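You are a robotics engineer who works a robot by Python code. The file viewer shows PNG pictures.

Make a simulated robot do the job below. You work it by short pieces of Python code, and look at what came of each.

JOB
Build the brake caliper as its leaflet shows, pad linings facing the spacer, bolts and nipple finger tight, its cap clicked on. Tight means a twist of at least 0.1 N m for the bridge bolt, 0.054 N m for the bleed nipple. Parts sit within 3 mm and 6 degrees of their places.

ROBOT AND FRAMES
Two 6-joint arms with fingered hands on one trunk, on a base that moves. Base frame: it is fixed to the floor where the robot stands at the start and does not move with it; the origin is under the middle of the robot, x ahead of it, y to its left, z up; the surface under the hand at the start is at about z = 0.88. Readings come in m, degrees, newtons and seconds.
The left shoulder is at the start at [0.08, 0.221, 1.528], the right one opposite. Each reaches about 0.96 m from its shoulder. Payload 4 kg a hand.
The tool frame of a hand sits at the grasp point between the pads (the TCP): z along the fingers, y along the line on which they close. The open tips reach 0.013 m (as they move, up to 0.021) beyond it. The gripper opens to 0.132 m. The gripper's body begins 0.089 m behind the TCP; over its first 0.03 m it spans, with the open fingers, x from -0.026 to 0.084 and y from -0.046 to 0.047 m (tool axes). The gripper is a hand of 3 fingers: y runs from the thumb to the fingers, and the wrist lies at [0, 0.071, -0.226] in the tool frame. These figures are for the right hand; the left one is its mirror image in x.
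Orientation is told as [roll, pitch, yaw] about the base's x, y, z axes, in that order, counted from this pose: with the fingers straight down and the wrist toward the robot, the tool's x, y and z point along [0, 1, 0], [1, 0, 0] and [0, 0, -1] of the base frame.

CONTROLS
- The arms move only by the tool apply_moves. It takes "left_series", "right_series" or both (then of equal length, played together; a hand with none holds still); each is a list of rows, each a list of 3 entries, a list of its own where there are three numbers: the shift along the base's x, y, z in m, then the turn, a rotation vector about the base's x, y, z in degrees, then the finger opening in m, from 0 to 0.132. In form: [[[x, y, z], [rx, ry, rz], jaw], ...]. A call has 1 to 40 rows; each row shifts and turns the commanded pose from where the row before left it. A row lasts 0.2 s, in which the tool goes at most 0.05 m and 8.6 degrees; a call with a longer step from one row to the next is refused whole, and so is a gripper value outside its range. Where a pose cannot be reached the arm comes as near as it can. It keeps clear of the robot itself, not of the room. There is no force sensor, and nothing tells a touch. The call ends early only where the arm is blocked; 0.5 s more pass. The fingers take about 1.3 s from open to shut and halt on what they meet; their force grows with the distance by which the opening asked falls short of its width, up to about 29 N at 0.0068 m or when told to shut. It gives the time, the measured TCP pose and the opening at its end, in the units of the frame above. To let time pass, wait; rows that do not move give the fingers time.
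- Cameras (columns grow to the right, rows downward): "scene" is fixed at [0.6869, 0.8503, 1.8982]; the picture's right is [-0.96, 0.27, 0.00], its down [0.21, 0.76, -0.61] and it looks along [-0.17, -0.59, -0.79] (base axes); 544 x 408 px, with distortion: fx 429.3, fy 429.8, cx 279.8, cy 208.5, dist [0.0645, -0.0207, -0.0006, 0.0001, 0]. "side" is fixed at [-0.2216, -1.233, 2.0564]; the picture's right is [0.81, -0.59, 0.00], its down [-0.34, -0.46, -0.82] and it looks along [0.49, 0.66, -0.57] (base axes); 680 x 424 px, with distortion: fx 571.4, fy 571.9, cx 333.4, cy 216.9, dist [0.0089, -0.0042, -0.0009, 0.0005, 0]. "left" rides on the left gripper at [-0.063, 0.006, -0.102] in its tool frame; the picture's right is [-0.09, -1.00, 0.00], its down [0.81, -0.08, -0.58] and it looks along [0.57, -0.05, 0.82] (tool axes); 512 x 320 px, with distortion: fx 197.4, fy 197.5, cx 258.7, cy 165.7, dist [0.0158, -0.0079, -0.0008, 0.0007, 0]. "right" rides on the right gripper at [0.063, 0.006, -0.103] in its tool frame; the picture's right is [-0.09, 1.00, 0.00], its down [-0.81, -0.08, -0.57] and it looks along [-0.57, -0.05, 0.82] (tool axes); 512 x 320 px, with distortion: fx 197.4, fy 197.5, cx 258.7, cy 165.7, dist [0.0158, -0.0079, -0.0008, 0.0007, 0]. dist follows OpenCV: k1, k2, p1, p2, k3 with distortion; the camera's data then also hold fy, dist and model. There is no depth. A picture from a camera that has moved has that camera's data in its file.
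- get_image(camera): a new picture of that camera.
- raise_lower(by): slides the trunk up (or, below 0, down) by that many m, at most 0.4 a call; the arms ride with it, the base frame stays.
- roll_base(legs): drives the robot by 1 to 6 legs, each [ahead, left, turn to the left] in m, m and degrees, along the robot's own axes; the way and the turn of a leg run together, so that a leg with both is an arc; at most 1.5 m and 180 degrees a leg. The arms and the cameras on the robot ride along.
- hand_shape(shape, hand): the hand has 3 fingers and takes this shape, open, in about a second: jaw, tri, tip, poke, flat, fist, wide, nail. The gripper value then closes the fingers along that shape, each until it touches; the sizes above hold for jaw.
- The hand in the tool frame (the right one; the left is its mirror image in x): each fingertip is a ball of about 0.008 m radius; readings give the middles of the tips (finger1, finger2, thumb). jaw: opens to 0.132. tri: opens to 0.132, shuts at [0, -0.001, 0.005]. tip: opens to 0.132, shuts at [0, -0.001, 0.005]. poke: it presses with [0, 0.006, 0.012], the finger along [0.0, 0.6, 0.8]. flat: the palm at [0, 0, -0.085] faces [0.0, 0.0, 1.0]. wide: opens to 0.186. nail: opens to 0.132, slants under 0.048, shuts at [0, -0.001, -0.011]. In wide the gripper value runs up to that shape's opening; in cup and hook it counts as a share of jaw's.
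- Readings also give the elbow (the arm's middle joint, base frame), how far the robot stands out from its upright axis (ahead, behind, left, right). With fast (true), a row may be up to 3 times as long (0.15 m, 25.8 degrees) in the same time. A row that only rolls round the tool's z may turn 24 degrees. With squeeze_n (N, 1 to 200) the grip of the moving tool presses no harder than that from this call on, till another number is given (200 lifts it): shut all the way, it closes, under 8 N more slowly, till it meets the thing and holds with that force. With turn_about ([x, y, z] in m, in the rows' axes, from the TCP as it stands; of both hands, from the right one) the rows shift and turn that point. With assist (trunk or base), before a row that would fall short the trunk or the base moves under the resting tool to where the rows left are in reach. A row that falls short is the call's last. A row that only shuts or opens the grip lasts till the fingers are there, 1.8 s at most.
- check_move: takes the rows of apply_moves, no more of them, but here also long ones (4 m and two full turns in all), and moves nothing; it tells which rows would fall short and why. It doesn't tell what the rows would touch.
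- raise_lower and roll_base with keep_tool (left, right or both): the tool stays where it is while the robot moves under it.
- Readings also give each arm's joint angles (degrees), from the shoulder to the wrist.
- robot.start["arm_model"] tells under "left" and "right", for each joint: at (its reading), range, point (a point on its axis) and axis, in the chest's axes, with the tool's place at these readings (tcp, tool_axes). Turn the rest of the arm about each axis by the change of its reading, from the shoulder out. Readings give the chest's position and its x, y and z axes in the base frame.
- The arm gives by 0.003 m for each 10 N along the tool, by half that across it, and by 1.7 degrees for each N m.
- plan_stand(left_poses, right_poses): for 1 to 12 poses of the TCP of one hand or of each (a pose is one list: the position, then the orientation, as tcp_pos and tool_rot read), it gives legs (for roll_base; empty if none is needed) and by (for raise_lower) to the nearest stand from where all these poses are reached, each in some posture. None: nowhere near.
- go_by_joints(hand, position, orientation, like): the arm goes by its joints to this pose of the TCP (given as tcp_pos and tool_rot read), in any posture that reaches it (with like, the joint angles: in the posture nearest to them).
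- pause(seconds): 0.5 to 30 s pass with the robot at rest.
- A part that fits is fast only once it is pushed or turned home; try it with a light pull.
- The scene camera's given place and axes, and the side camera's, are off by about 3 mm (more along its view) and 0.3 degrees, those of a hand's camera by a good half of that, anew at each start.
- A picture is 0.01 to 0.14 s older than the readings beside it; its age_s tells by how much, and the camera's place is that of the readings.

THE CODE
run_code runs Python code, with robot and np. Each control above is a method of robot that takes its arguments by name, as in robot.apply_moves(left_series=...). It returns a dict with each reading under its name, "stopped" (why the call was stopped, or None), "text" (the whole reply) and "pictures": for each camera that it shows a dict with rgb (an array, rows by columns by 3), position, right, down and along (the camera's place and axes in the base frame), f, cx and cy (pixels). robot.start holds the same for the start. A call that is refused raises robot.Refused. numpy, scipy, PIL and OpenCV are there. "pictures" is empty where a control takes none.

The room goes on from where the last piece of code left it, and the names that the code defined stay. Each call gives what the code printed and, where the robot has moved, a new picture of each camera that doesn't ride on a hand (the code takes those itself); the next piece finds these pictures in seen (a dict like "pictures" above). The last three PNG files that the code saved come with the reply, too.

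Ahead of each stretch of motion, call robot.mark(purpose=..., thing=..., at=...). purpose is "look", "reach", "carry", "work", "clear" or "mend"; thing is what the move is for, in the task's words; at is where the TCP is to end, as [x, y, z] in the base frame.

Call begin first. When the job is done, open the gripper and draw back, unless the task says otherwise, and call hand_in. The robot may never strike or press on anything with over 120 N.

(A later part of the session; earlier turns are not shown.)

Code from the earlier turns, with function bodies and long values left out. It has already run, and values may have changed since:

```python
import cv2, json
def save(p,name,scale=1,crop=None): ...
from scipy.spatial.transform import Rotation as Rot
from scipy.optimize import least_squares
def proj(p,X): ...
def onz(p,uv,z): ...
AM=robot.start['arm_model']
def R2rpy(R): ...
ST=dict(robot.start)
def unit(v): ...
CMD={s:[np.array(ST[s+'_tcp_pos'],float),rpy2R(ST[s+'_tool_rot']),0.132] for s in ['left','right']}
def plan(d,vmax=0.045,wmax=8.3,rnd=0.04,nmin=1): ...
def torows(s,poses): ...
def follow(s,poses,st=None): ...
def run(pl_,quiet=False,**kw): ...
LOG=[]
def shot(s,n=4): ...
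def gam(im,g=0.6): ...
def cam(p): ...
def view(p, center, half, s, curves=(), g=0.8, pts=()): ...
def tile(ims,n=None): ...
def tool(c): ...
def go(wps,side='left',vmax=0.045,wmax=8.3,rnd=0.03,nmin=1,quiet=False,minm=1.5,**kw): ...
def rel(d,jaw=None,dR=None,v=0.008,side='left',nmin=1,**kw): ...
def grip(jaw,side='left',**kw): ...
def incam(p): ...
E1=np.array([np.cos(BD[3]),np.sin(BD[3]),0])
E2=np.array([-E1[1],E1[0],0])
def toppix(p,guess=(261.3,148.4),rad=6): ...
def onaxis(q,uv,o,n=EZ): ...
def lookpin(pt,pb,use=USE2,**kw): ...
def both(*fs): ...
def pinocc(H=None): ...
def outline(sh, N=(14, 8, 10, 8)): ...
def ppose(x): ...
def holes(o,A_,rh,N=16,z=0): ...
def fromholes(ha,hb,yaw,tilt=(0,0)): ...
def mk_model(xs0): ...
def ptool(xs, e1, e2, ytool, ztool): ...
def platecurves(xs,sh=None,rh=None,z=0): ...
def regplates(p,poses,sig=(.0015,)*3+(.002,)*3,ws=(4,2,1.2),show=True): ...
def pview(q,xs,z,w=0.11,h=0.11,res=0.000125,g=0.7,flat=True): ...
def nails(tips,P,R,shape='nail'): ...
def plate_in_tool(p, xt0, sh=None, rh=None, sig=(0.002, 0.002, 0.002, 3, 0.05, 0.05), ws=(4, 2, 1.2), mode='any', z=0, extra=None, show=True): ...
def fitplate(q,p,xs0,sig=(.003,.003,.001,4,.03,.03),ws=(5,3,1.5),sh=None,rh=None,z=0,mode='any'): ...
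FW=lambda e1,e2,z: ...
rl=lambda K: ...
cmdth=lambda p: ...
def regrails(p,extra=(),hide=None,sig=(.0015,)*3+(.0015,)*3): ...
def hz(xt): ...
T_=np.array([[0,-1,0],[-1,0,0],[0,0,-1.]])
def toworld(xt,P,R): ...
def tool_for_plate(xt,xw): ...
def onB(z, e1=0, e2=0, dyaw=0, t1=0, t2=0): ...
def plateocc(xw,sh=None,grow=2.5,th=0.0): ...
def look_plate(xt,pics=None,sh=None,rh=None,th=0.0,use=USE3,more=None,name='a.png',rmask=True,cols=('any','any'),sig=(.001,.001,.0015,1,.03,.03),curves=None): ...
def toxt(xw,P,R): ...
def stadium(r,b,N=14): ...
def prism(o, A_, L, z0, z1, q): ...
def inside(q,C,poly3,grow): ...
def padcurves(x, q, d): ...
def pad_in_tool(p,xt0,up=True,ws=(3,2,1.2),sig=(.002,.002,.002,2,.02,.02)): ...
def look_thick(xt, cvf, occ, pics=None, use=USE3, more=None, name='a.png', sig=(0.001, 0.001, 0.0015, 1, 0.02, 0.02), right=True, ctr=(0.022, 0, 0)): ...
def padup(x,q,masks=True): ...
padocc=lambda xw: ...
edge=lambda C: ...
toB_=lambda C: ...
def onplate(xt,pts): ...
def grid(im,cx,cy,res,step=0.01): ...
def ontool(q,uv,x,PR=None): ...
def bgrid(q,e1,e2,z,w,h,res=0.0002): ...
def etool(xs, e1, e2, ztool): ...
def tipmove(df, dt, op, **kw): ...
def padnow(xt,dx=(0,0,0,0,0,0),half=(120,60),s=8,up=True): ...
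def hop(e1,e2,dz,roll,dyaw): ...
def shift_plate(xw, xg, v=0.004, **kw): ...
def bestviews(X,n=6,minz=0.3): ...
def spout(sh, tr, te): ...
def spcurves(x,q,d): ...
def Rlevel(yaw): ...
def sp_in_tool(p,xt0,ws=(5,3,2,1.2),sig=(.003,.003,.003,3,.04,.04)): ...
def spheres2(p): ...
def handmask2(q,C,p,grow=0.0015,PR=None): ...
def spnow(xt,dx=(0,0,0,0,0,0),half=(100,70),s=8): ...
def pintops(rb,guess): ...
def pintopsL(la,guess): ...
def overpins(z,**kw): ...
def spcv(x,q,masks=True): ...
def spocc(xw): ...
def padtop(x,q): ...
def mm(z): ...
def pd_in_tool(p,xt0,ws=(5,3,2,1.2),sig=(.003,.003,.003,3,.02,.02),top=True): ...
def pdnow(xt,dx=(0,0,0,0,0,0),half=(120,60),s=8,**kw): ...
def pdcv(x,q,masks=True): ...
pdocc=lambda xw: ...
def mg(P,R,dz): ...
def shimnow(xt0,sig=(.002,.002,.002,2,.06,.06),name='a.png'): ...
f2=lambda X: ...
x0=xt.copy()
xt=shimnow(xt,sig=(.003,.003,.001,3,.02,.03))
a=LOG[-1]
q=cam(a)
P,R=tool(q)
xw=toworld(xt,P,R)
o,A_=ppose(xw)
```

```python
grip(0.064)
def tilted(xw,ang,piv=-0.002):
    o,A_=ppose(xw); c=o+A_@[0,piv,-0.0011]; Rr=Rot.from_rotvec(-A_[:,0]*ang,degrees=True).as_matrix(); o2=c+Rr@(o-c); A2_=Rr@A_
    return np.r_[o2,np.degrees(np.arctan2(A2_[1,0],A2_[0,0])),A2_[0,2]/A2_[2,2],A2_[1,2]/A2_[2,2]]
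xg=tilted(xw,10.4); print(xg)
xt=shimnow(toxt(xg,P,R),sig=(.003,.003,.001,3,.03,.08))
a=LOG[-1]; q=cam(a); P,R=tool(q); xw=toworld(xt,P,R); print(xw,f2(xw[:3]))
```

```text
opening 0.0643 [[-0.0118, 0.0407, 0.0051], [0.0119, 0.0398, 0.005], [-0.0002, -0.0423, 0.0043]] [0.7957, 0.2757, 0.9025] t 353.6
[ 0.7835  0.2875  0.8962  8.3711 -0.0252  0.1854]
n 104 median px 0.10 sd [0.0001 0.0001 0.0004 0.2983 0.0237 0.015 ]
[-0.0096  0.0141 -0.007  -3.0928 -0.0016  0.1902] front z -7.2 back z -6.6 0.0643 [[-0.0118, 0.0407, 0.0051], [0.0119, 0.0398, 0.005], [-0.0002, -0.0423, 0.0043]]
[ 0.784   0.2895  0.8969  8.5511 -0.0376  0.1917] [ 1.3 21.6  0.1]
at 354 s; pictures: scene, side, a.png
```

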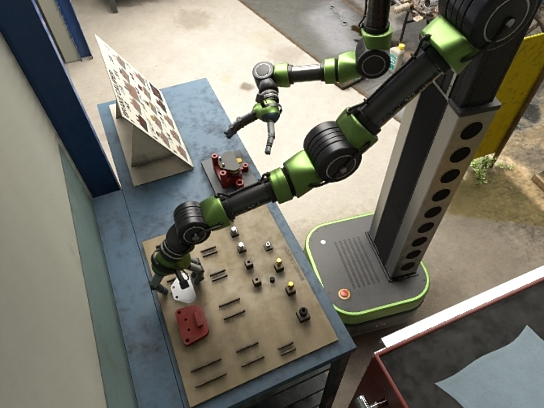

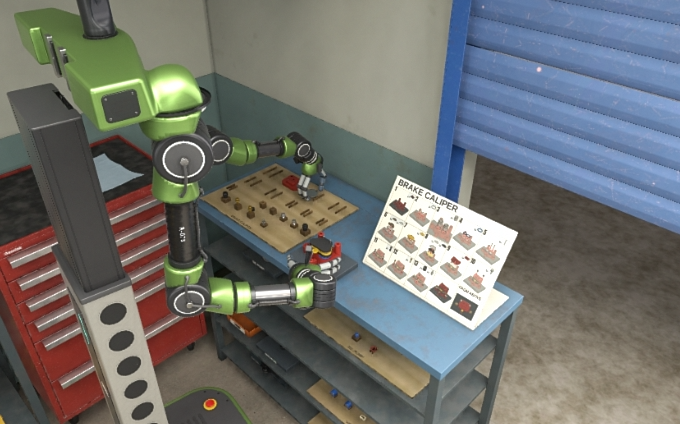

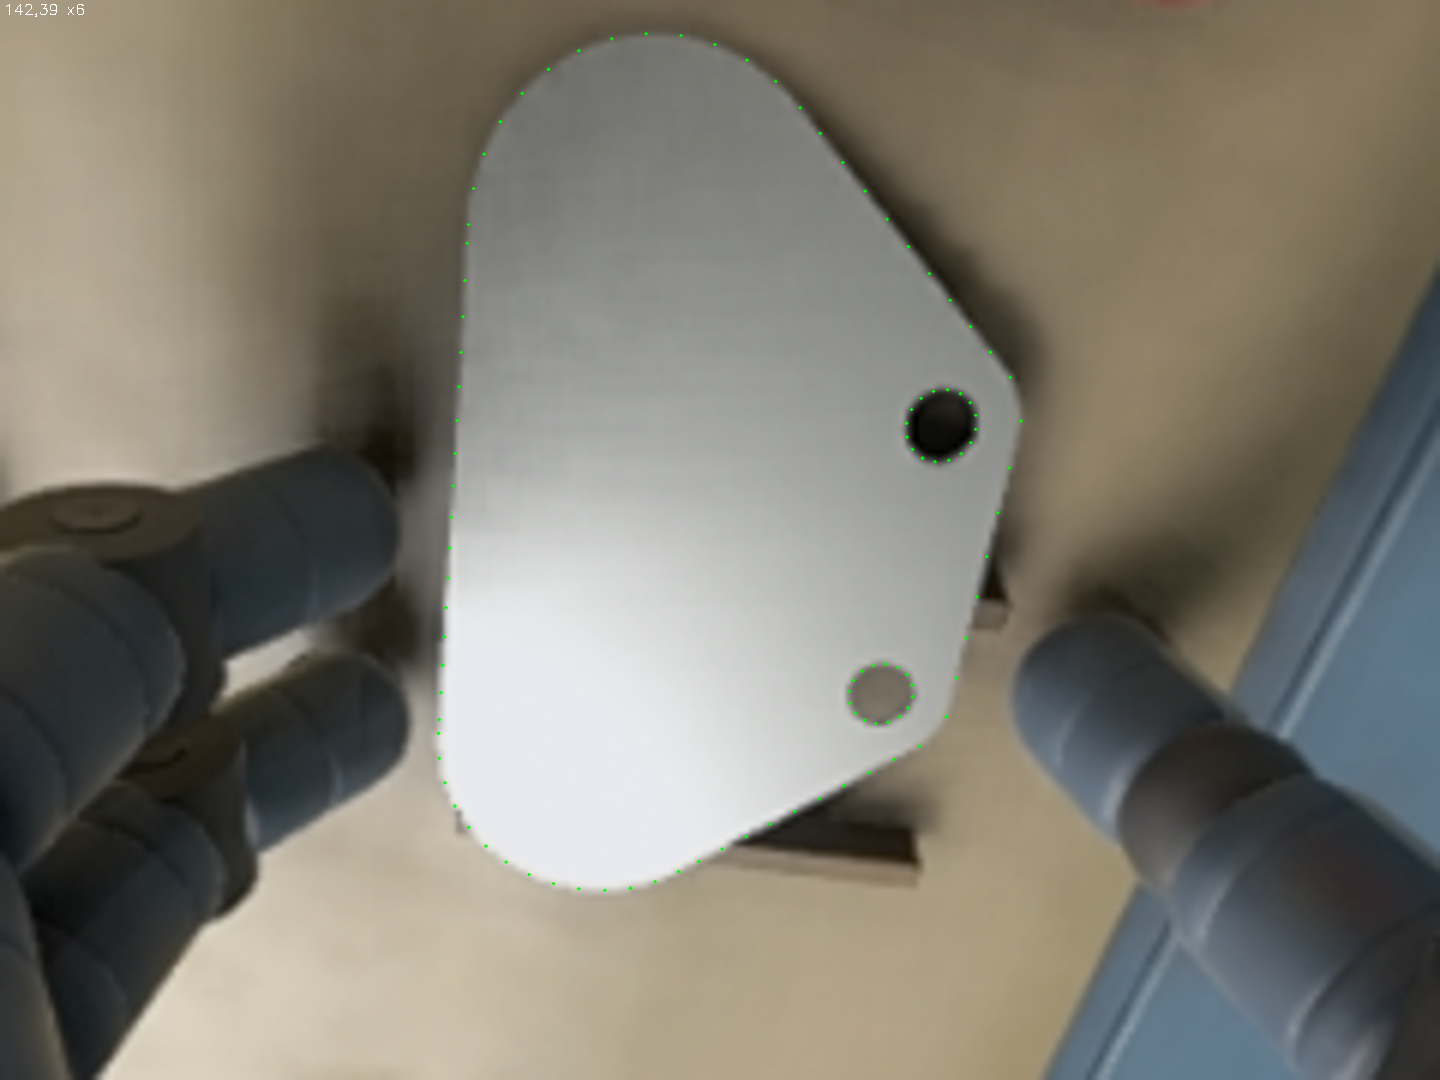

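```python
TIPS=np.array([[-0.012,0.033,0.0051],[0.012,0.033,0.0051],[0,-0.033,0.0041]])
def tips_on(xt,T=TIPS):
    o,A_=ppose(xt); return np.round(((T@T_.T)-o)@A_*1e3,2)
print(tips_on(xt))
o,A_=ppose(xw)
want=np.array([[-0.023,-0.0058,0.0001],[-0.0223,-0.0298,-0.0005],[0.043,-0.0138,-0.0005]])@A_.T+o
Rk,_=Rot.align_vectors(want-want.mean(0),TIPS-TIPS.mean(0)); Rk=Rk.as_matrix(); Pk=want.mean(0)-Rk@TIPS.mean(0)
print(Pk-P,R2rpy(Rk),R2rpy(R),(want[:,2]-(xw[2]-0.0088))*1e3)
Pc,Rc,_=CMD['left']; dR=Rk@R.T
print(mg(Pk,Rk,0))
go([(Pc+(Pk-P)*0.6+[0,0,0.001],Rot.from_rotvec(Rot.from_matrix(dR).as_rotvec()*0.7).as_matrix()@Rc,0.064,0.002),(Pc+(Pk-P),dR@Rc,0.064,0.002)],wmax=3.5,rnd=0.001,minm=0.5)
xt=shimnow(toxt(xw,Pk,Rk),sig=(.003,.003,.001,3,.03,.03)); print(tips_on(xt))
```

```text
[[-23.27  -3.67   1.53]
 [-21.98 -27.21  -2.95]
 [ 43.29 -11.98   0.17]]
[ 0.0001 -0.0013  0.0003] [   9.6145   -1.2561 -168.3834] [   0.2845   -0.1983 -168.3596] [ 9.8094 13.823  11.3253]
(np.float64(-5.8), [8, 40, 0, 35, 9, -36, -178])
Traceback (most recent call last):
  File "code258", line 11, in <module>
    go([(Pc+(Pk-P)*0.6+[0,0,0.001],Rot.from_rotvec(Rot.from_matrix(dR).as_rotvec()*0.7).as_matrix()@Rc,0.064,0.002),(Pc+(Pk-P),dR@Rc,0.064,0.002)],wmax=3.5,rnd=0.001,minm=0.5)
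    ~~^^^^^^^^^^^^^^^^^^^^^^^^^^^^^^^^^^^^^^^^^^^^^^^^^^^^^^^^^^^^^^^^^^^^^^^^^^^^^^^^^^^^^^^^^^^^^^^^^^^^^^^^^^^^^^^^^^^^^^^^^^^^^^^^^^^^^^^^^^^^^^^^^^^^^^^^^^^^^^^^^^^^^^^^^
  File "code31", line 4, in go
    if w<minm: raise RuntimeError('joint margin %.1f %s'%(w,[q.round() for q in Q[::3]]))
               ^^^^^^^^^^^^^^^^^^^^^^^^^^^^^^^^^^^^^^^^^^^^^^^^^^^^^^^^^^^^^^^^^^^^^^^^^^
RuntimeError: joint margin -4.9 [array([   5.,   40.,    0.,   35.,   -6.,  -36., -169.]), array([   7.,   40.,    0.,   34.,    8.,  -35., -177.])]
at 354 s; pictures: none, as the robot has not moved
```

```python
print(AM['left']['range'])
def fit3(xw,e2t,dl,hs):
    o,A_=ppose(xw); ang=np.radians(dl)
    mid=e2t-0.0657*np.tan(ang); w=[]
    for e2,h in ((mid+0.012,hs[0]),(mid-0.012,hs[1])):
        w.append([-0.0001-np.sqrt(0.0229**2-max(0,abs(e2)-0.0251)**2),e2,h])
    w.append([0.043,e2t,hs[2]]); want=np.array(w)@A_.T+o
    y=unit((want[0]+want[1])/2-want[2]); x=want[1]-want[0]; x=unit(x-y*(x@y)); Rk=np.c_[x,y,np.cross(x,y)]
    y0=unit((TIPS[0]+TIPS[1])/2-TIPS[2]); Rk=Rk@np.c_[[1,0,0],y0,np.cross([1,0,0],y0)].T
    return want.mean(0)-Rk@TIPS.mean(0),Rk
for hs in ((0.0001,-0.0005,-0.0005),(0.0001,-0.0012,-0.0005)):
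  for dl in (3.5,5,6.5,8):
    Pk,Rk=fit3(xw,-0.0138,dl,hs); print(hs,dl,R2rpy(Rk),[(mg(Pk,Rk,dz) or [None])[0] for dz in (0.02,0,-0.05,-0.1,-0.2,-0.3)])
```

```text
[[-107.0, 107.0], [-66.0, 124.0], [0.0, 0.0], [2.0, 147.0], [-164.0, 164.0], [-115.0, 115.0], [-172.0, 172.0]]
(0.0001, -0.0005, -0.0005) 3.5 [   9.6104   -1.285  -168.2115] [np.float64(-7.7), np.float64(-5.5), np.float64(-3.2), np.float64(-1.9), np.float64(-0.3), np.float64(0.8)]
(0.0001, -0.0005, -0.0005) 5 [   9.6011   -1.5758 -166.7242] [np.float64(-4.4), np.float64(-2.6), np.float64(-0.8), np.float64(0.2), np.float64(1.4), np.float64(2.3)]
(0.0001, -0.0005, -0.0005) 6.5 [   9.587    -1.8697 -165.2196] [np.float64(-1.0), np.float64(0.3), np.float64(1.6), np.float64(2.3), np.float64(3.1), np.float64(3.8)]
(0.0001, -0.0005, -0.0005) 8 [   9.5687   -2.1677 -163.6915] [np.float64(2.4), np.float64(3.2), np.float64(4.0), np.float64(4.4), np.float64(4.9), np.float64(5.3)]
(0.0001, -0.0012, -0.0005) 3.5 [   7.952    -0.9901 -168.1283] [np.float64(-4.9), np.float64(-3.6), np.float64(-2.1), np.float64(-1.3), np.float64(-0.3), np.float64(0.5)]
(0.0001, -0.0012, -0.0005) 5 [   7.9452   -1.2804 -166.641 ] [np.float64(-1.6), np.float64(-0.7), np.float64(0.3), np.float64(0.8), np.float64(1.4), np.float64(1.9)]
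(0.0001, -0.0012, -0.0005) 6.5 [   7.9333   -1.5738 -165.1364] [np.float64(1.7), np.float64(2.2), np.float64(2.6), np.float64(2.9), np.float64(3.2), np.float64(3.4)]
(0.0001, -0.0012, -0.0005) 8 [   7.9177   -1.8711 -163.6083] [np.float64(5.1), np.float64(5.0), np.float64(5.0), np.float64(5.0), np.float64(4.9), np.float64(4.9)]
at 354 s; pictures: none, as the robot has not moved
```

```python
Pk,Rk=fit3(xw,-0.013,6.3,(0.0001,-0.0011,-0.0004)); dR=Rk@R.T; print(Pk-P,mg(Pk,Rk,0))
Pc,Rc,_=CMD['left']
wps=[(Pc+(Pk-P)*0.6+[0,0,0.001],Rot.from_rotvec(Rot.from_matrix(dR).as_rotvec()*0.7).as_matrix()@Rc,0.064,0.002),(Pc+(Pk-P),dR@Rc,0.064,0.002)]
pp=plan({'left':wps},wmax=3.5,rnd=0.001); print(follow('left',pp['left'])[0]); tx=robot.check_move(left_series=torows('left',pp['left']))['text']; print(tx)
if 'every row is in reach' in tx:
    run(pp)
    xt=shimnow(toxt(xw,Pk,Rk),sig=(.003,.003,.001,3,.03,.03)); print(tips_on(xt))
```

```text
[ 0.0004 -0.0022  0.0003] (np.float64(1.4), [7, 40, 0, 36, 2, -36, -171])
2.471021545930057
every row is in reach
left fingertips at the last pose, as now bent (base frame): [[0.754, 0.274, 0.898], [0.761, 0.251, 0.901], [0.837, 0.284, 0.899]]
left pos [0.7965 0.2736 0.9032] rot [8.0, -1.2, -165.0] err mm [-0.8  1.   1.8] deg [-0.1 -0.1  0.2] open 0.0636 q [6.5, 38.2, 0.0, 39.3, 1.2, -37.9, -169.2] t 354.8
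n 104 median px 0.13 sd [0.0001 0.0001 0.0004 0.2298 0.0183 0.0138]
[-0.0095  0.0179 -0.0057 -6.577  -0.0065  0.0491] front z -5.9 back z -5.2 0.0636 [[-0.0118, 0.0407, 0.0051], [0.0119, 0.0398, 0.005], [-0.0003, -0.0408, 0.0036]]
[[-22.62  -8.56   0.44]
 [-19.87 -32.37  -0.73]
 [ 44.33 -12.93   0.42]]
at 355 s; pictures: scene, side, a.png
```

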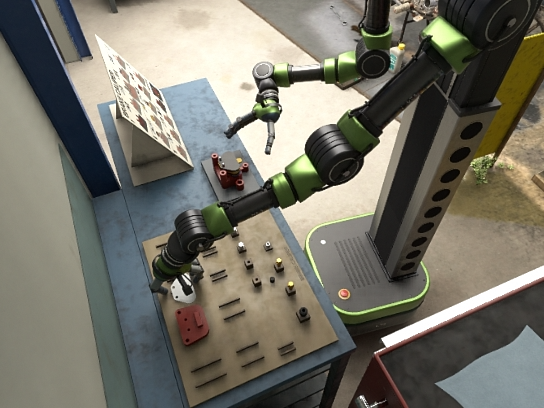

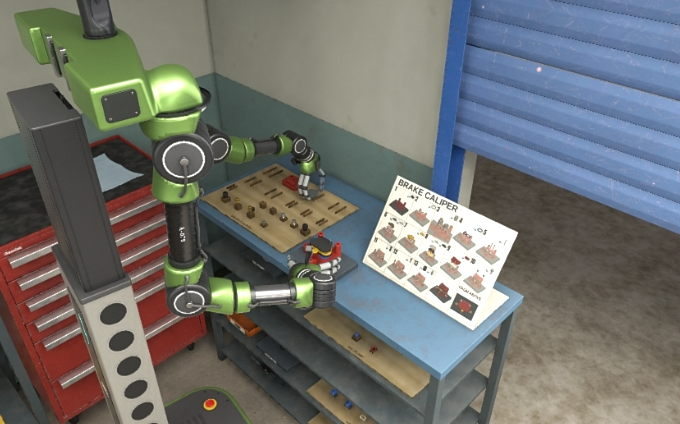

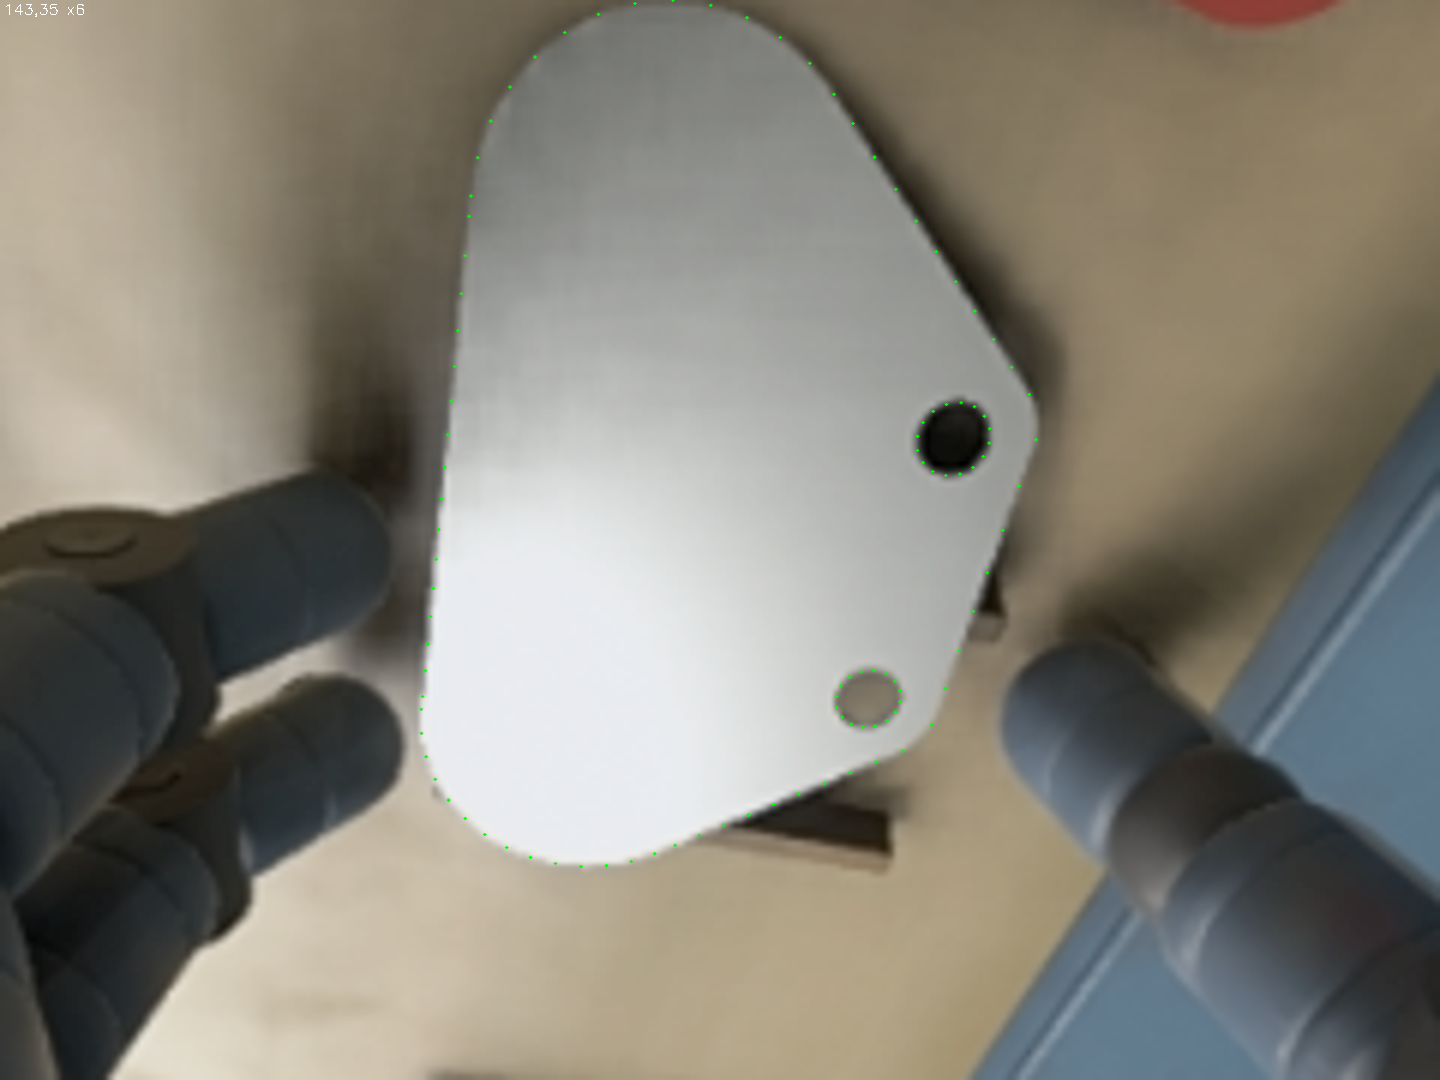

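```python
rel(-0.001*E1+[0,0,-0.0009],dR=E2*0.3,v=0.002)
xt=shimnow(xt,sig=(.002,.002,.001,2,.02,.02)); print(tips_on(xt))
```

```text
left pos [0.7957 0.2742 0.9041] rot [7.8, -1.5, -165.0] err mm [-0.6  1.7  3.6] deg [ 0.1 -0.1  0.2] open 0.0642 q [6.5, 38.1, 0.0, 39.4, 1.0, -38.2, -169.1] t 355.4
n 104 median px 0.16 sd [0.0001 0.0001 0.0004 0.243  0.0173 0.013 ]
[-0.0083  0.0177 -0.0057 -6.6472 -0.0047  0.0509] front z -5.8 back z -5.3 0.0642 [[-0.0118, 0.0407, 0.0051], [0.0119, 0.0398, 0.005], [-0.0001, -0.0416, 0.0037]]
[[-23.86  -8.57   0.39]
 [-21.08 -32.38  -0.83]
 [ 43.09 -12.86   0.46]]
at 355 s; pictures: scene, side, a.png
```

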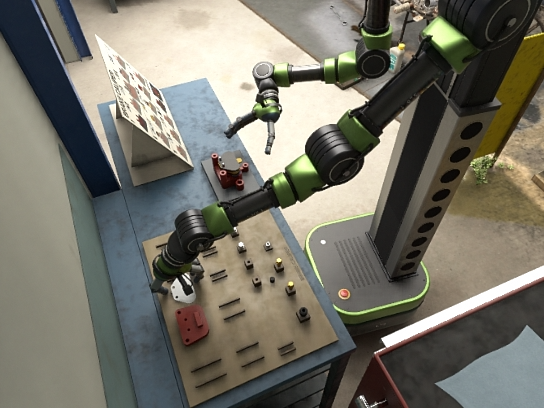

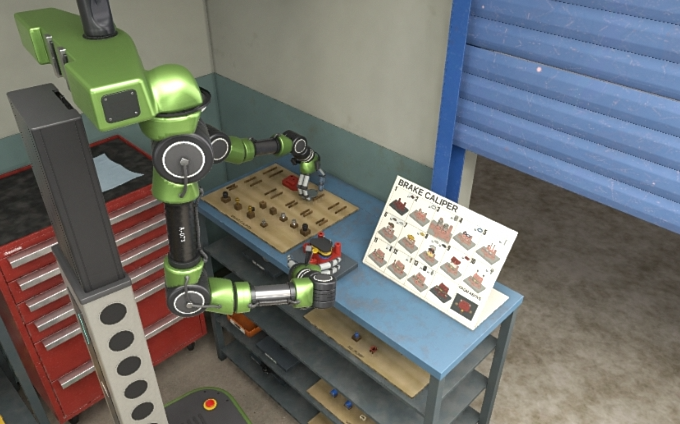

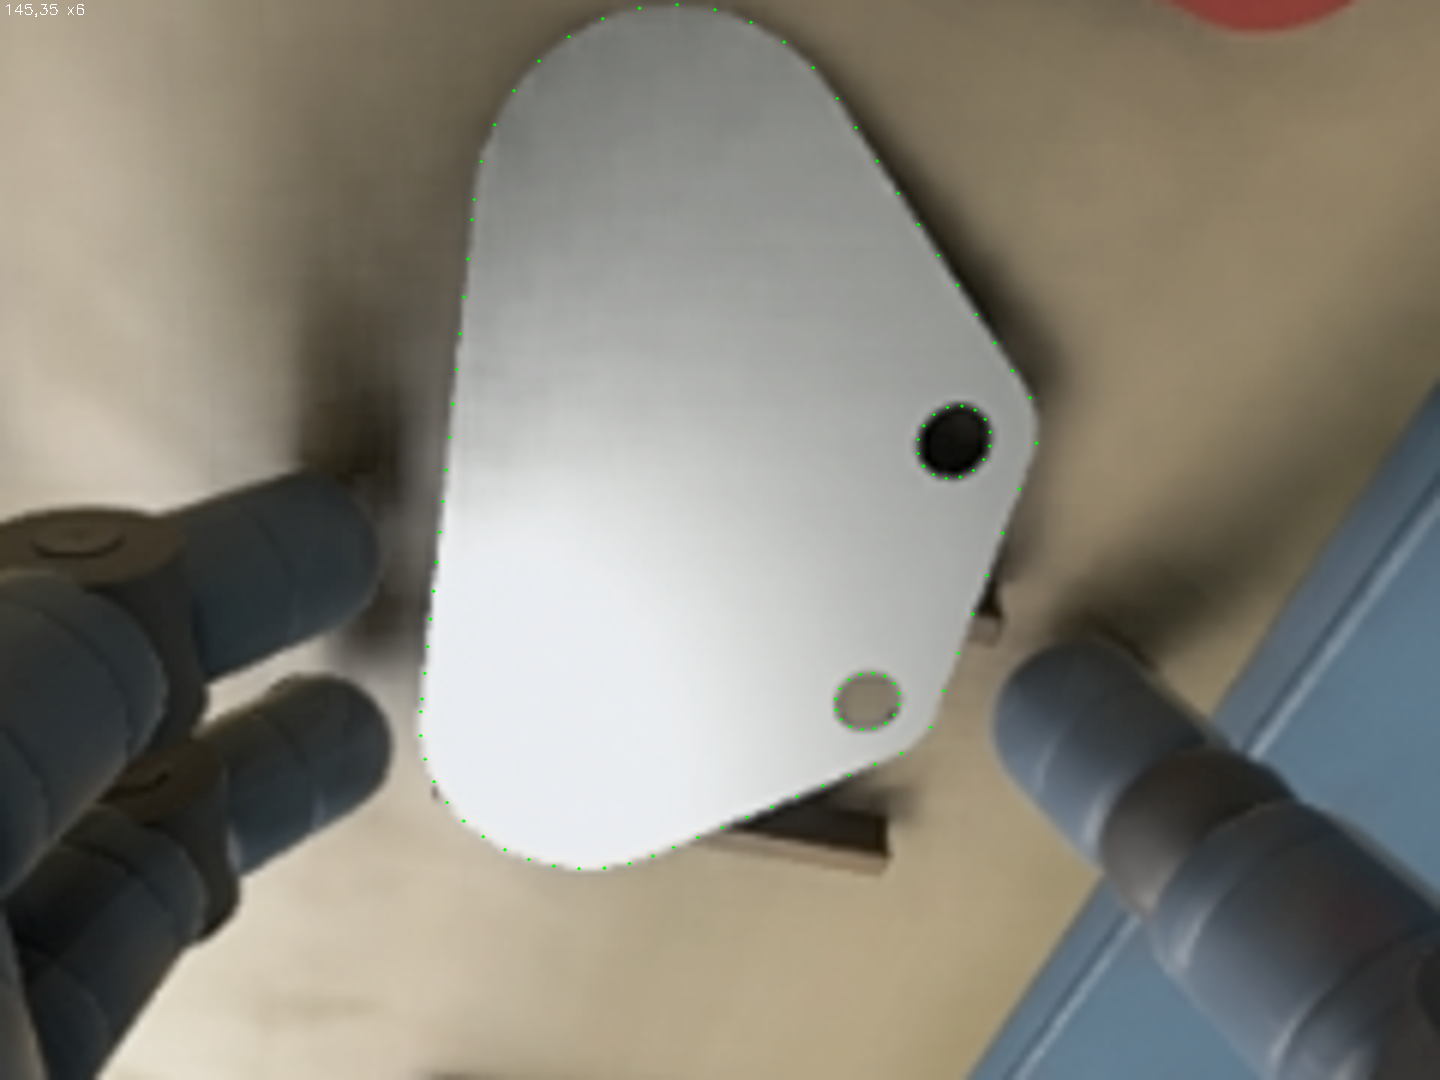

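```python
grip(0.0,squeeze_n=5)
xt=shimnow(xt,sig=(.002,.002,.001,2,.02,.04)); print(tips_on(xt),tips_on(xt,np.array(ST['left_fingertips'])))
```

```text
opening 0.0474 [[-0.012, 0.0311, 0.0053], [0.012, 0.0276, 0.0048], [-0.0005, -0.0337, 0.0025]] [0.7941, 0.2737, 0.9044] t 356.6
n 22 median px 0.24 sd [0.0003 0.0005 0.0008 0.9913 0.0512 0.0294]
[-0.0099  0.0214 -0.0049 -6.0617 -0.2163  0.0509] front z -8.7 back z 2.9 0.0474 [[-0.012, 0.0311, 0.0053], [0.012, 0.0276, 0.0048], [-0.0005, -0.0337, 0.0025]]
[[-21.47 -11.89   4.22]
 [-19.   -35.74   3.03]
 [ 44.07 -16.49  -9.34]] [[-19.67 -11.68   3.62]
 [-13.69 -35.14   2.18]
 [ 45.05 -15.96  -7.9 ]]
at 357 s; pictures: scene, side, a.png
```

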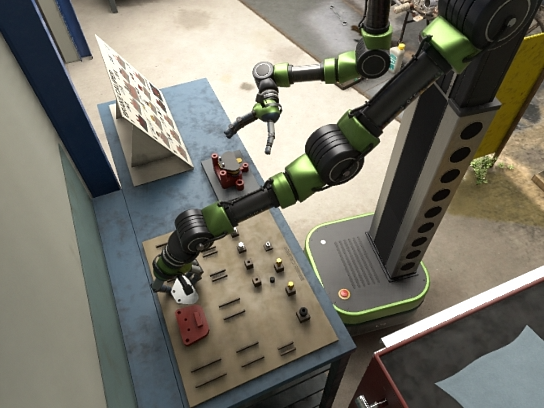

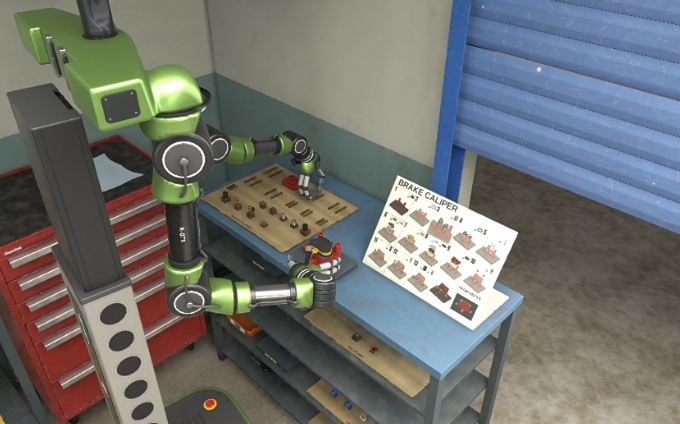

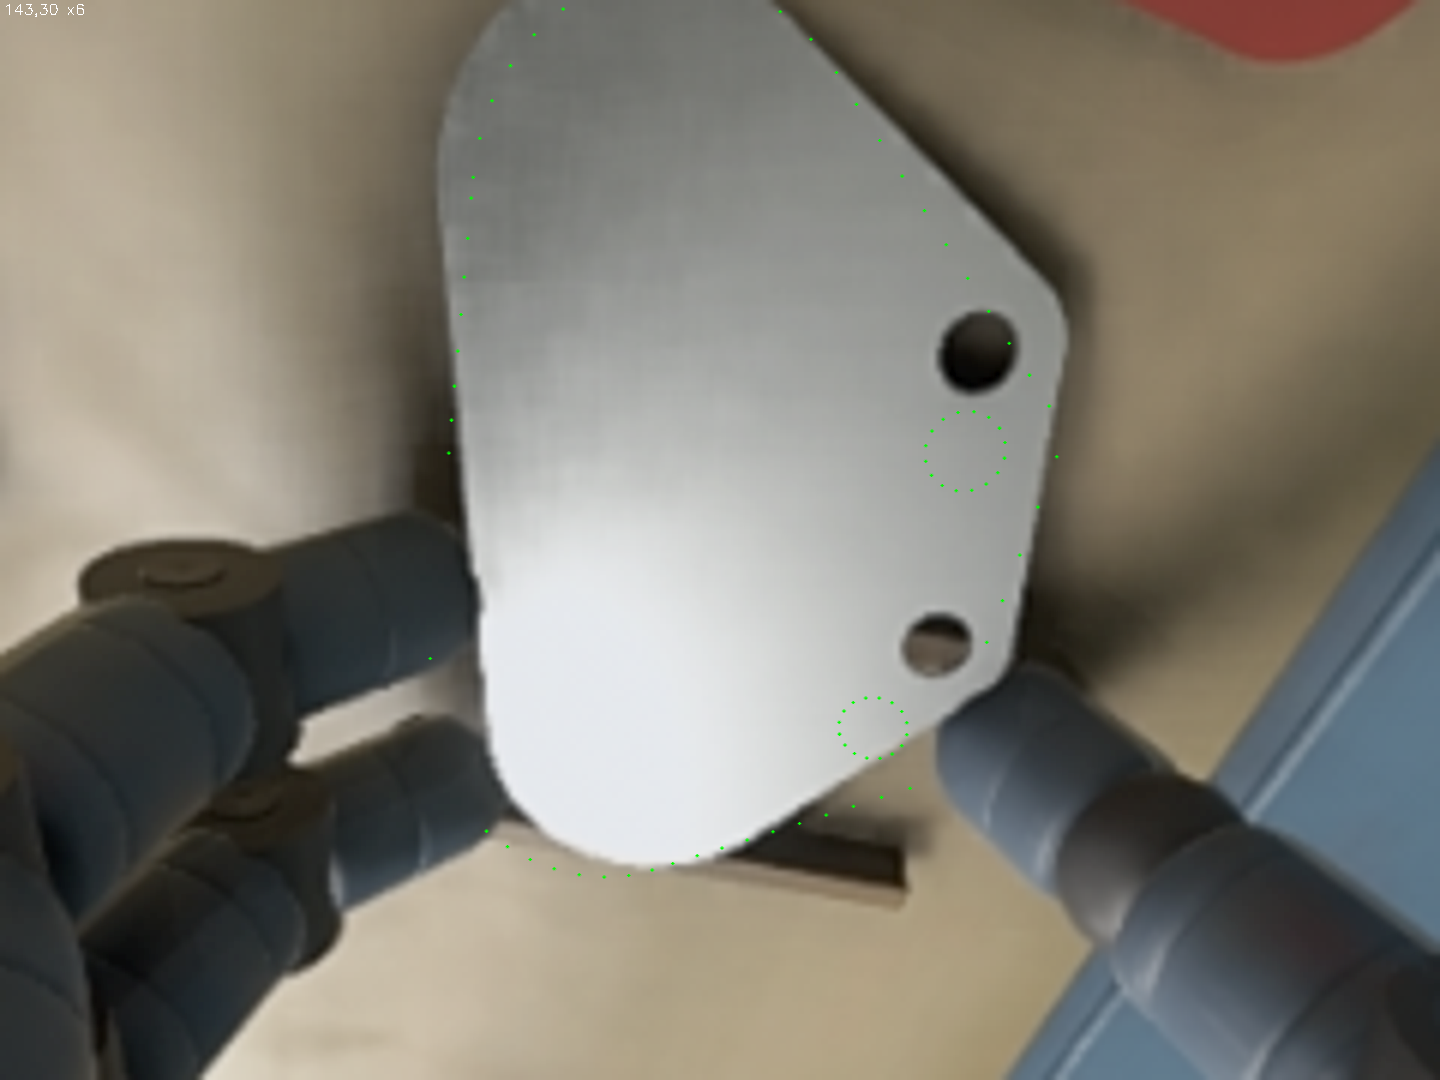

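```python
a=shot('left',8); q=cam(a)
save(cv2.resize(gam(a['rgb'],0.8)[0:250,90:420],None,fx=5,fy=5,interpolation=cv2.INTER_CUBIC),'a.png')
s_=robot.get_image(camera='scene')['pictures']['scene']; d_=robot.get_image(camera='side')['pictures']['side']
save(tile([cv2.resize(s_['rgb'][230:340,130:240],None,fx=8,fy=8,interpolation=cv2.INTER_CUBIC),cv2.resize(d_['rgb'][140:230,270:360],None,fx=9,fy=9,interpolation=cv2.INTER_CUBIC)]),'b.png')
print(robot.get_image(camera='left').keys())
```

```text
dict_keys(['stopped', 'text', 'taken', 'pictures'])
at 357 s; pictures: a.png, b.png
```

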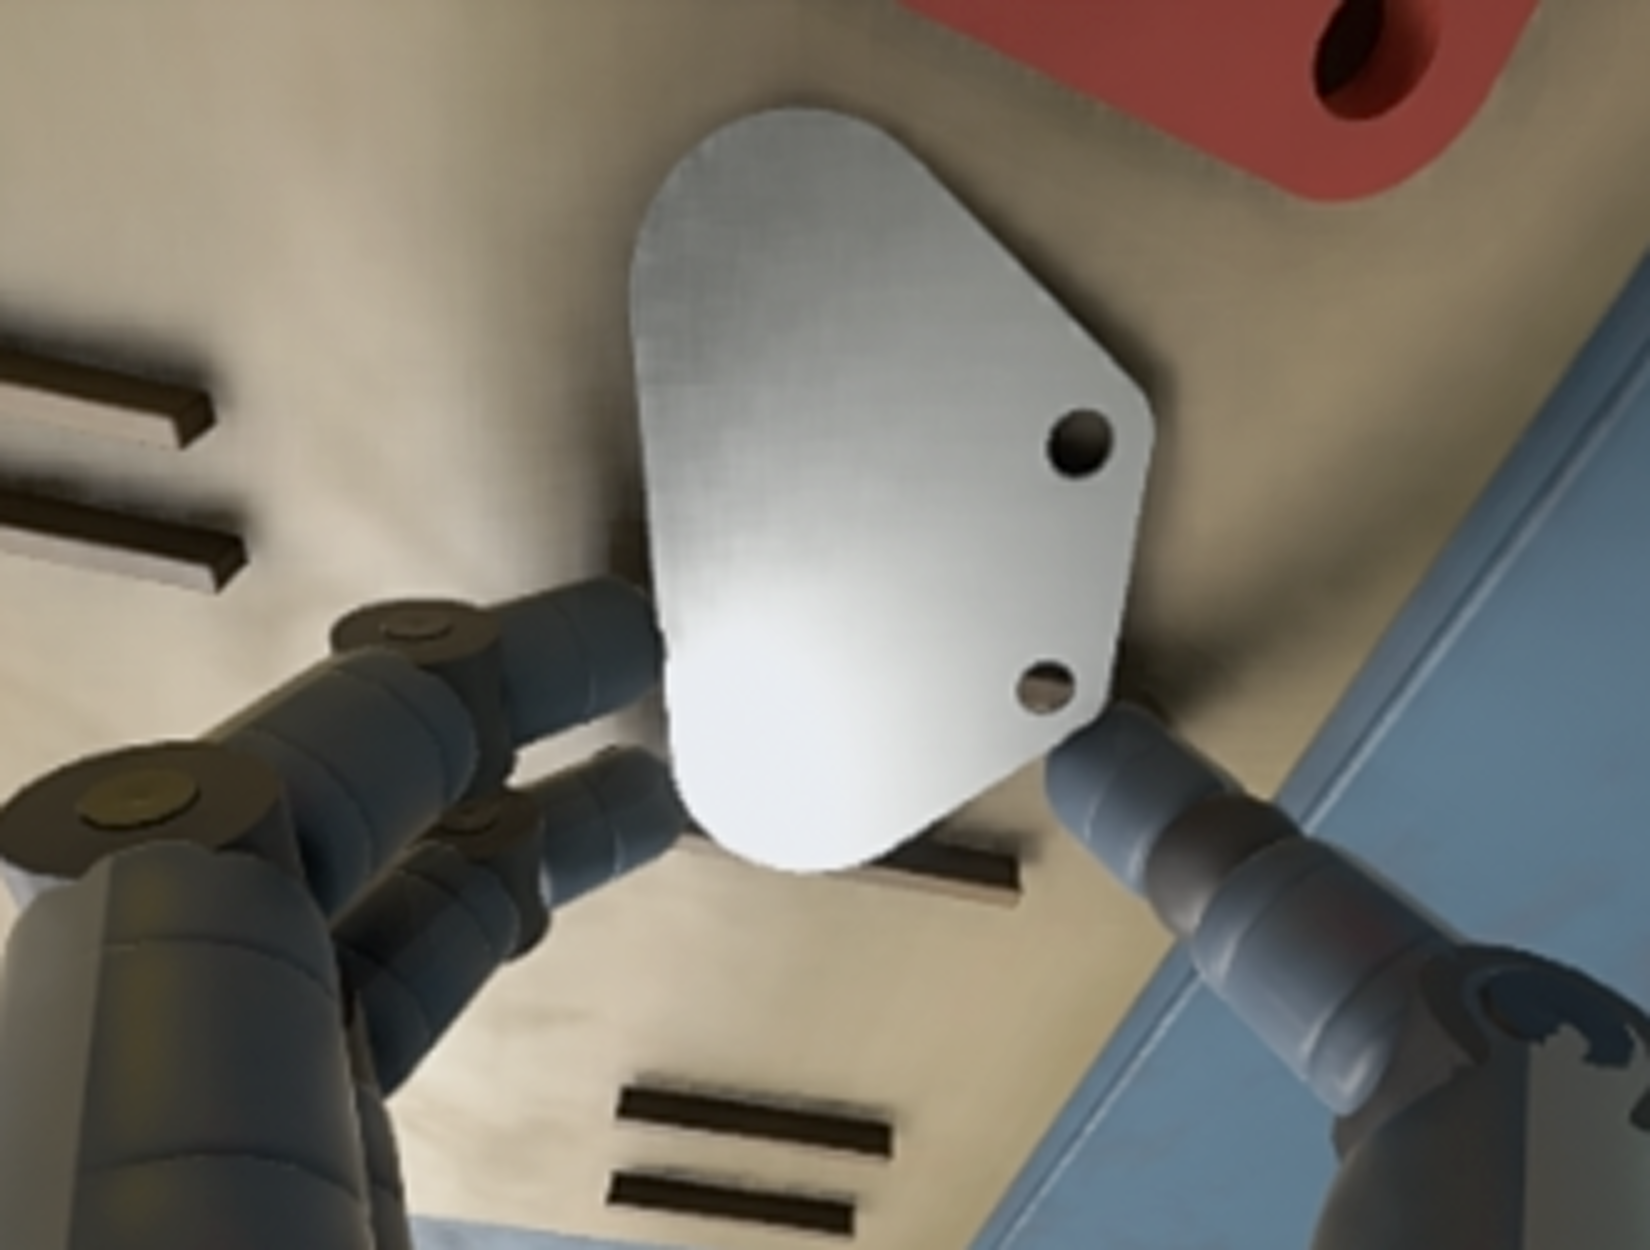

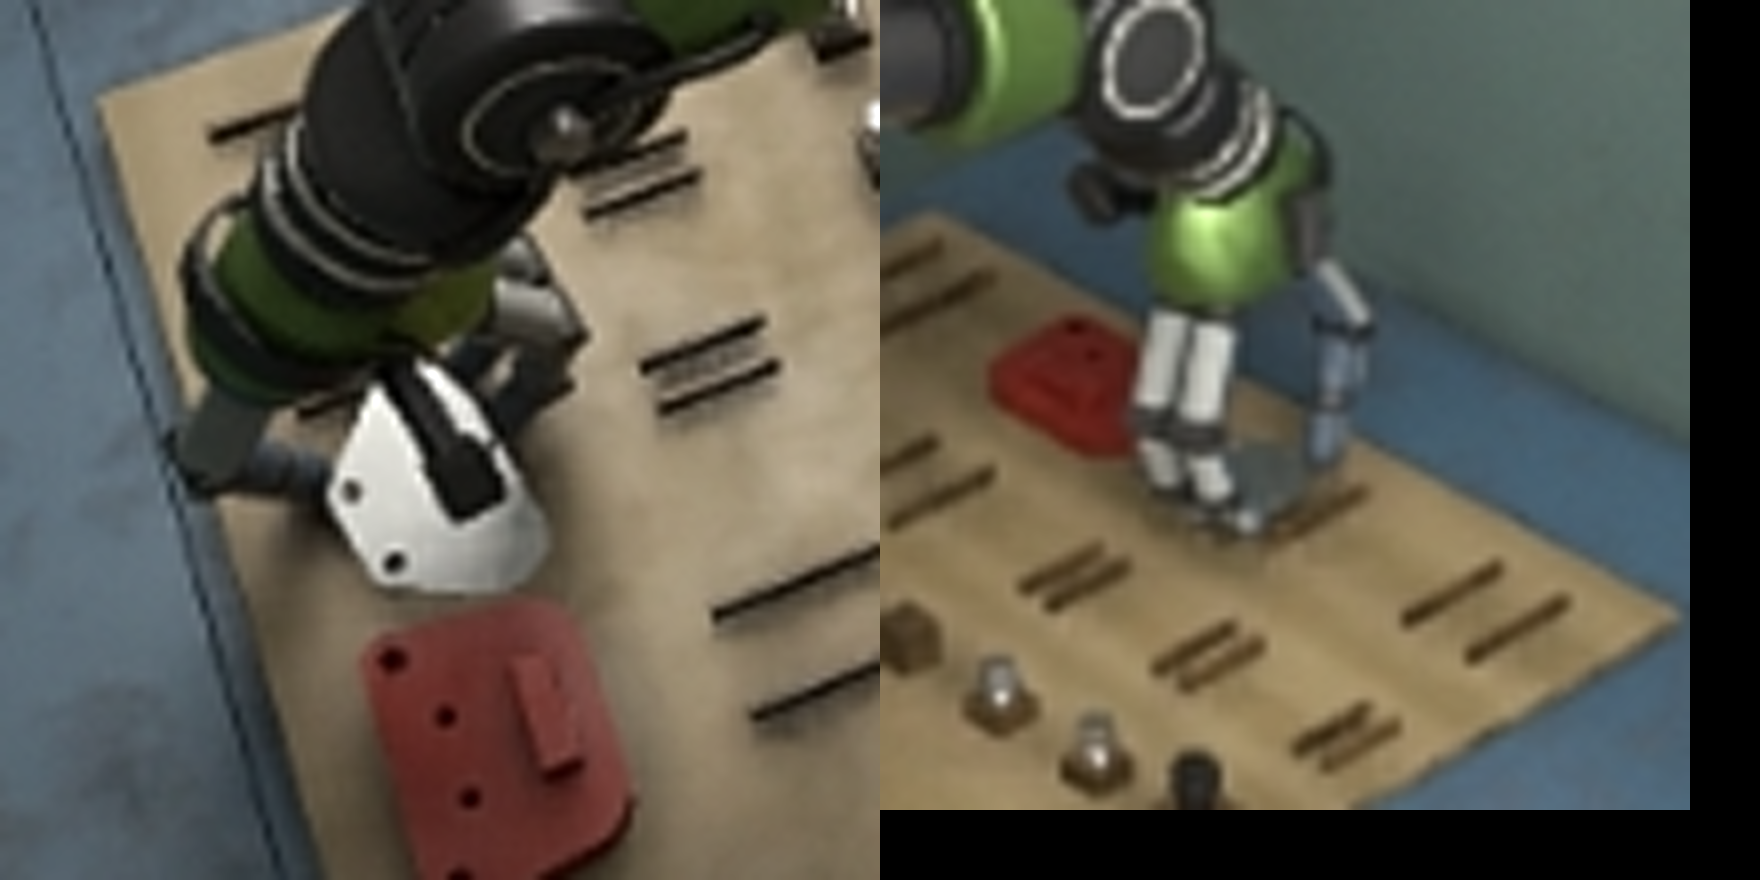

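```python
t=incam(a)
def ptsfit(t,uvs,pts,x0,sig):
    f=lambda x:(lambda o,A_: np.r_[(proj(t,(o+np.array(pts)@A_.T)@T_.T)-uvs).ravel(),(x-x0)/sig])(*ppose(x))
    return least_squares(f,x0,x_scale=sig).x
uv=lambda u,v:[90+(u+.5)/5-.5,(v+.5)/5-.5]
x0=ptsfit(t,np.array([uv(1080,443),uv(1045,688),uv(800,107),uv(808,872)]),[[.029,.014,0],[.029,-.014,0],[0,.0423,0],[0,-.0423,0]],np.array([-0.008,0.022,-0.004,3,0,0.05]),np.array([.01,.01,.005,10,.05,.1])); print(x0)
xt,t=plate_in_tool(a,x0,sig=(.002,.002,.003,3,.08,.08),ws=(6,4,2,1.2)); print(xt); o,A_=ppose(xt)
print(tips_on(xt,np.array(ST['left_fingertips'])))
P,R=tool(q); xw=toworld(xt,P,R); print(xw,f2(xw[:3])); o2,A2_=ppose(xw)
for nm,p_ in dict(endP=[0,.0423,0],endM=[0,-.0423,0],front=[-.0175,0,0],back=[.0365,0,0],com=[.006,0,0]).items(): print(nm,f2(o2+A2_@p_))
save(view(t,T_@(o+A_@[0.01,0,0]),(120,100),6,[t['feat']],g=0.8),'a.png')
```

```text
[-0.0072  0.0226 -0.0052  4.6556 -0.0055  0.026 ]
n 92 median px 0.11 sd [0.0001 0.0001 0.0004 0.234  0.0241 0.0109]
[-0.0072  0.0227 -0.0055  4.5608 -0.0183  0.03  ]
[[-24.68  -8.74   0.33]
 [-23.09 -32.94   0.04]
 [ 39.04 -25.4    1.6 ]]
[ 0.7826  0.2932  0.8958 19.564  -0.0362  0.1642] [ 0.4 25.5 -1. ]
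endP [-7.8 66.5 -7.9]
endM [  8.6 -15.4   6. ]
front [-16.8  22.2  -0.6]
back [36.2 32.6 -1.7]
com [ 6.3 26.7 -1.1]
at 357 s; pictures: a.png
```

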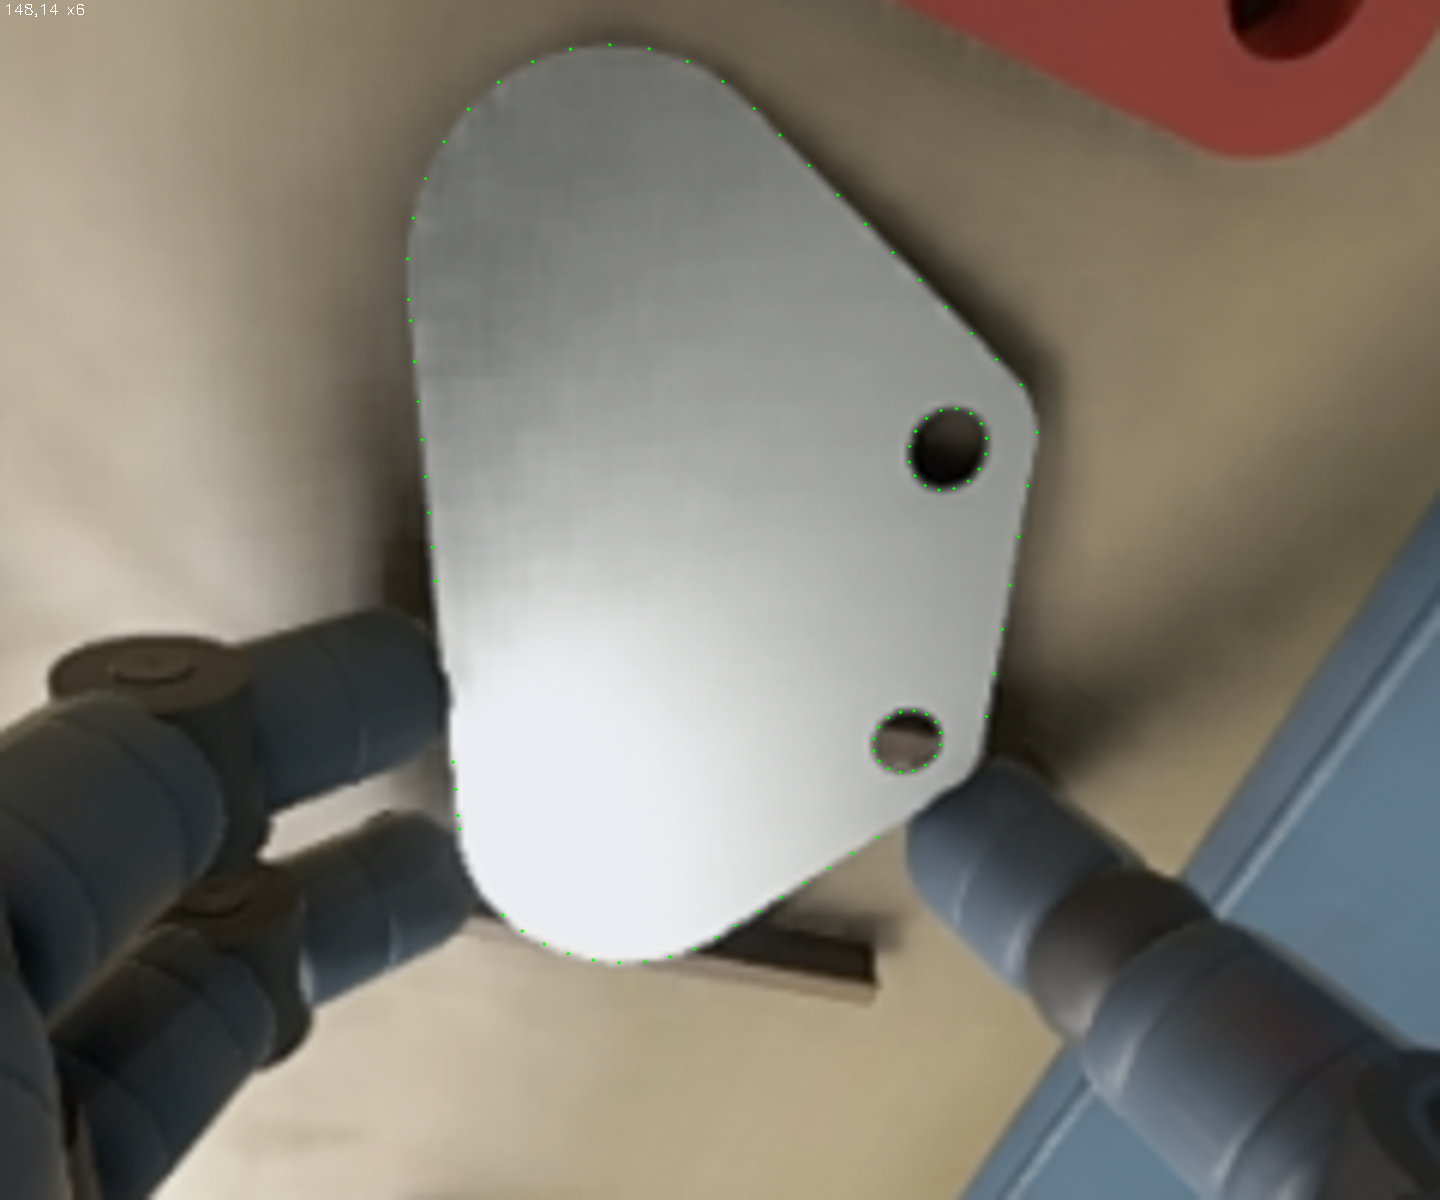

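```python
XT_now,XW_now=xt.copy(),xw.copy()
for p in LOG:
    if p['side']=='left' and 'cmd' in p and abs(p['cmd'][0][0]-0.81)<0.04 and abs(p['cmd'][0][1]-0.17)<0.05:
        print(p['i'],p.get('shape'),np.round(p['cmd'][0],4),np.round(R2rpy(p['cmd'][1]),1),p['cmd'][2],'meas',p['tcp'][0],p['open'],p['tips'])
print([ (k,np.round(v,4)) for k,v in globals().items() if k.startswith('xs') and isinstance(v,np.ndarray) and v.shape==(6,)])
```

```text
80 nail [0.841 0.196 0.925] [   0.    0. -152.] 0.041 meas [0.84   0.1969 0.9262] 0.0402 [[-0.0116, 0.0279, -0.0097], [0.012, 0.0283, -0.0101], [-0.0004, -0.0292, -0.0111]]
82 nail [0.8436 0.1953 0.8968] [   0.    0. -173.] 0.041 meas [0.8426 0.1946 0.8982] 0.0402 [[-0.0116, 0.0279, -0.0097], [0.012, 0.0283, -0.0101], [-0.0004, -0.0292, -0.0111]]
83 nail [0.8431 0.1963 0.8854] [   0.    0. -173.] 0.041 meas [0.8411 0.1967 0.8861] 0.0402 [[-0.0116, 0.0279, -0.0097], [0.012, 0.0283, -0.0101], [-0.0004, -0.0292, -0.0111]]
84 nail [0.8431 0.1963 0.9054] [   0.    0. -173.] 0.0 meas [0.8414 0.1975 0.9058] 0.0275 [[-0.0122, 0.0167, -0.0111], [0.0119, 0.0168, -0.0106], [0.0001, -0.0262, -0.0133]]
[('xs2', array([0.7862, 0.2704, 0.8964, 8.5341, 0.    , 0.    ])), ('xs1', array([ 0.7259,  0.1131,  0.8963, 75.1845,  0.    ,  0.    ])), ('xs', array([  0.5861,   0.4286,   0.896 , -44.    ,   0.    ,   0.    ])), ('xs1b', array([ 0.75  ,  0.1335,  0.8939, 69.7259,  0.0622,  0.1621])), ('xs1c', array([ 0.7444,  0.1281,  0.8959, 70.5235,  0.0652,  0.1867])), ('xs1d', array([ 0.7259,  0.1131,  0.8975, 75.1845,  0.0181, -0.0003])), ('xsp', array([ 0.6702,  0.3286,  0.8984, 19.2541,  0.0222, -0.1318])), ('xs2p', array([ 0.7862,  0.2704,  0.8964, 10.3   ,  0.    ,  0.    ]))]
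at 357 s; pictures: none, as the robot has not moved
```

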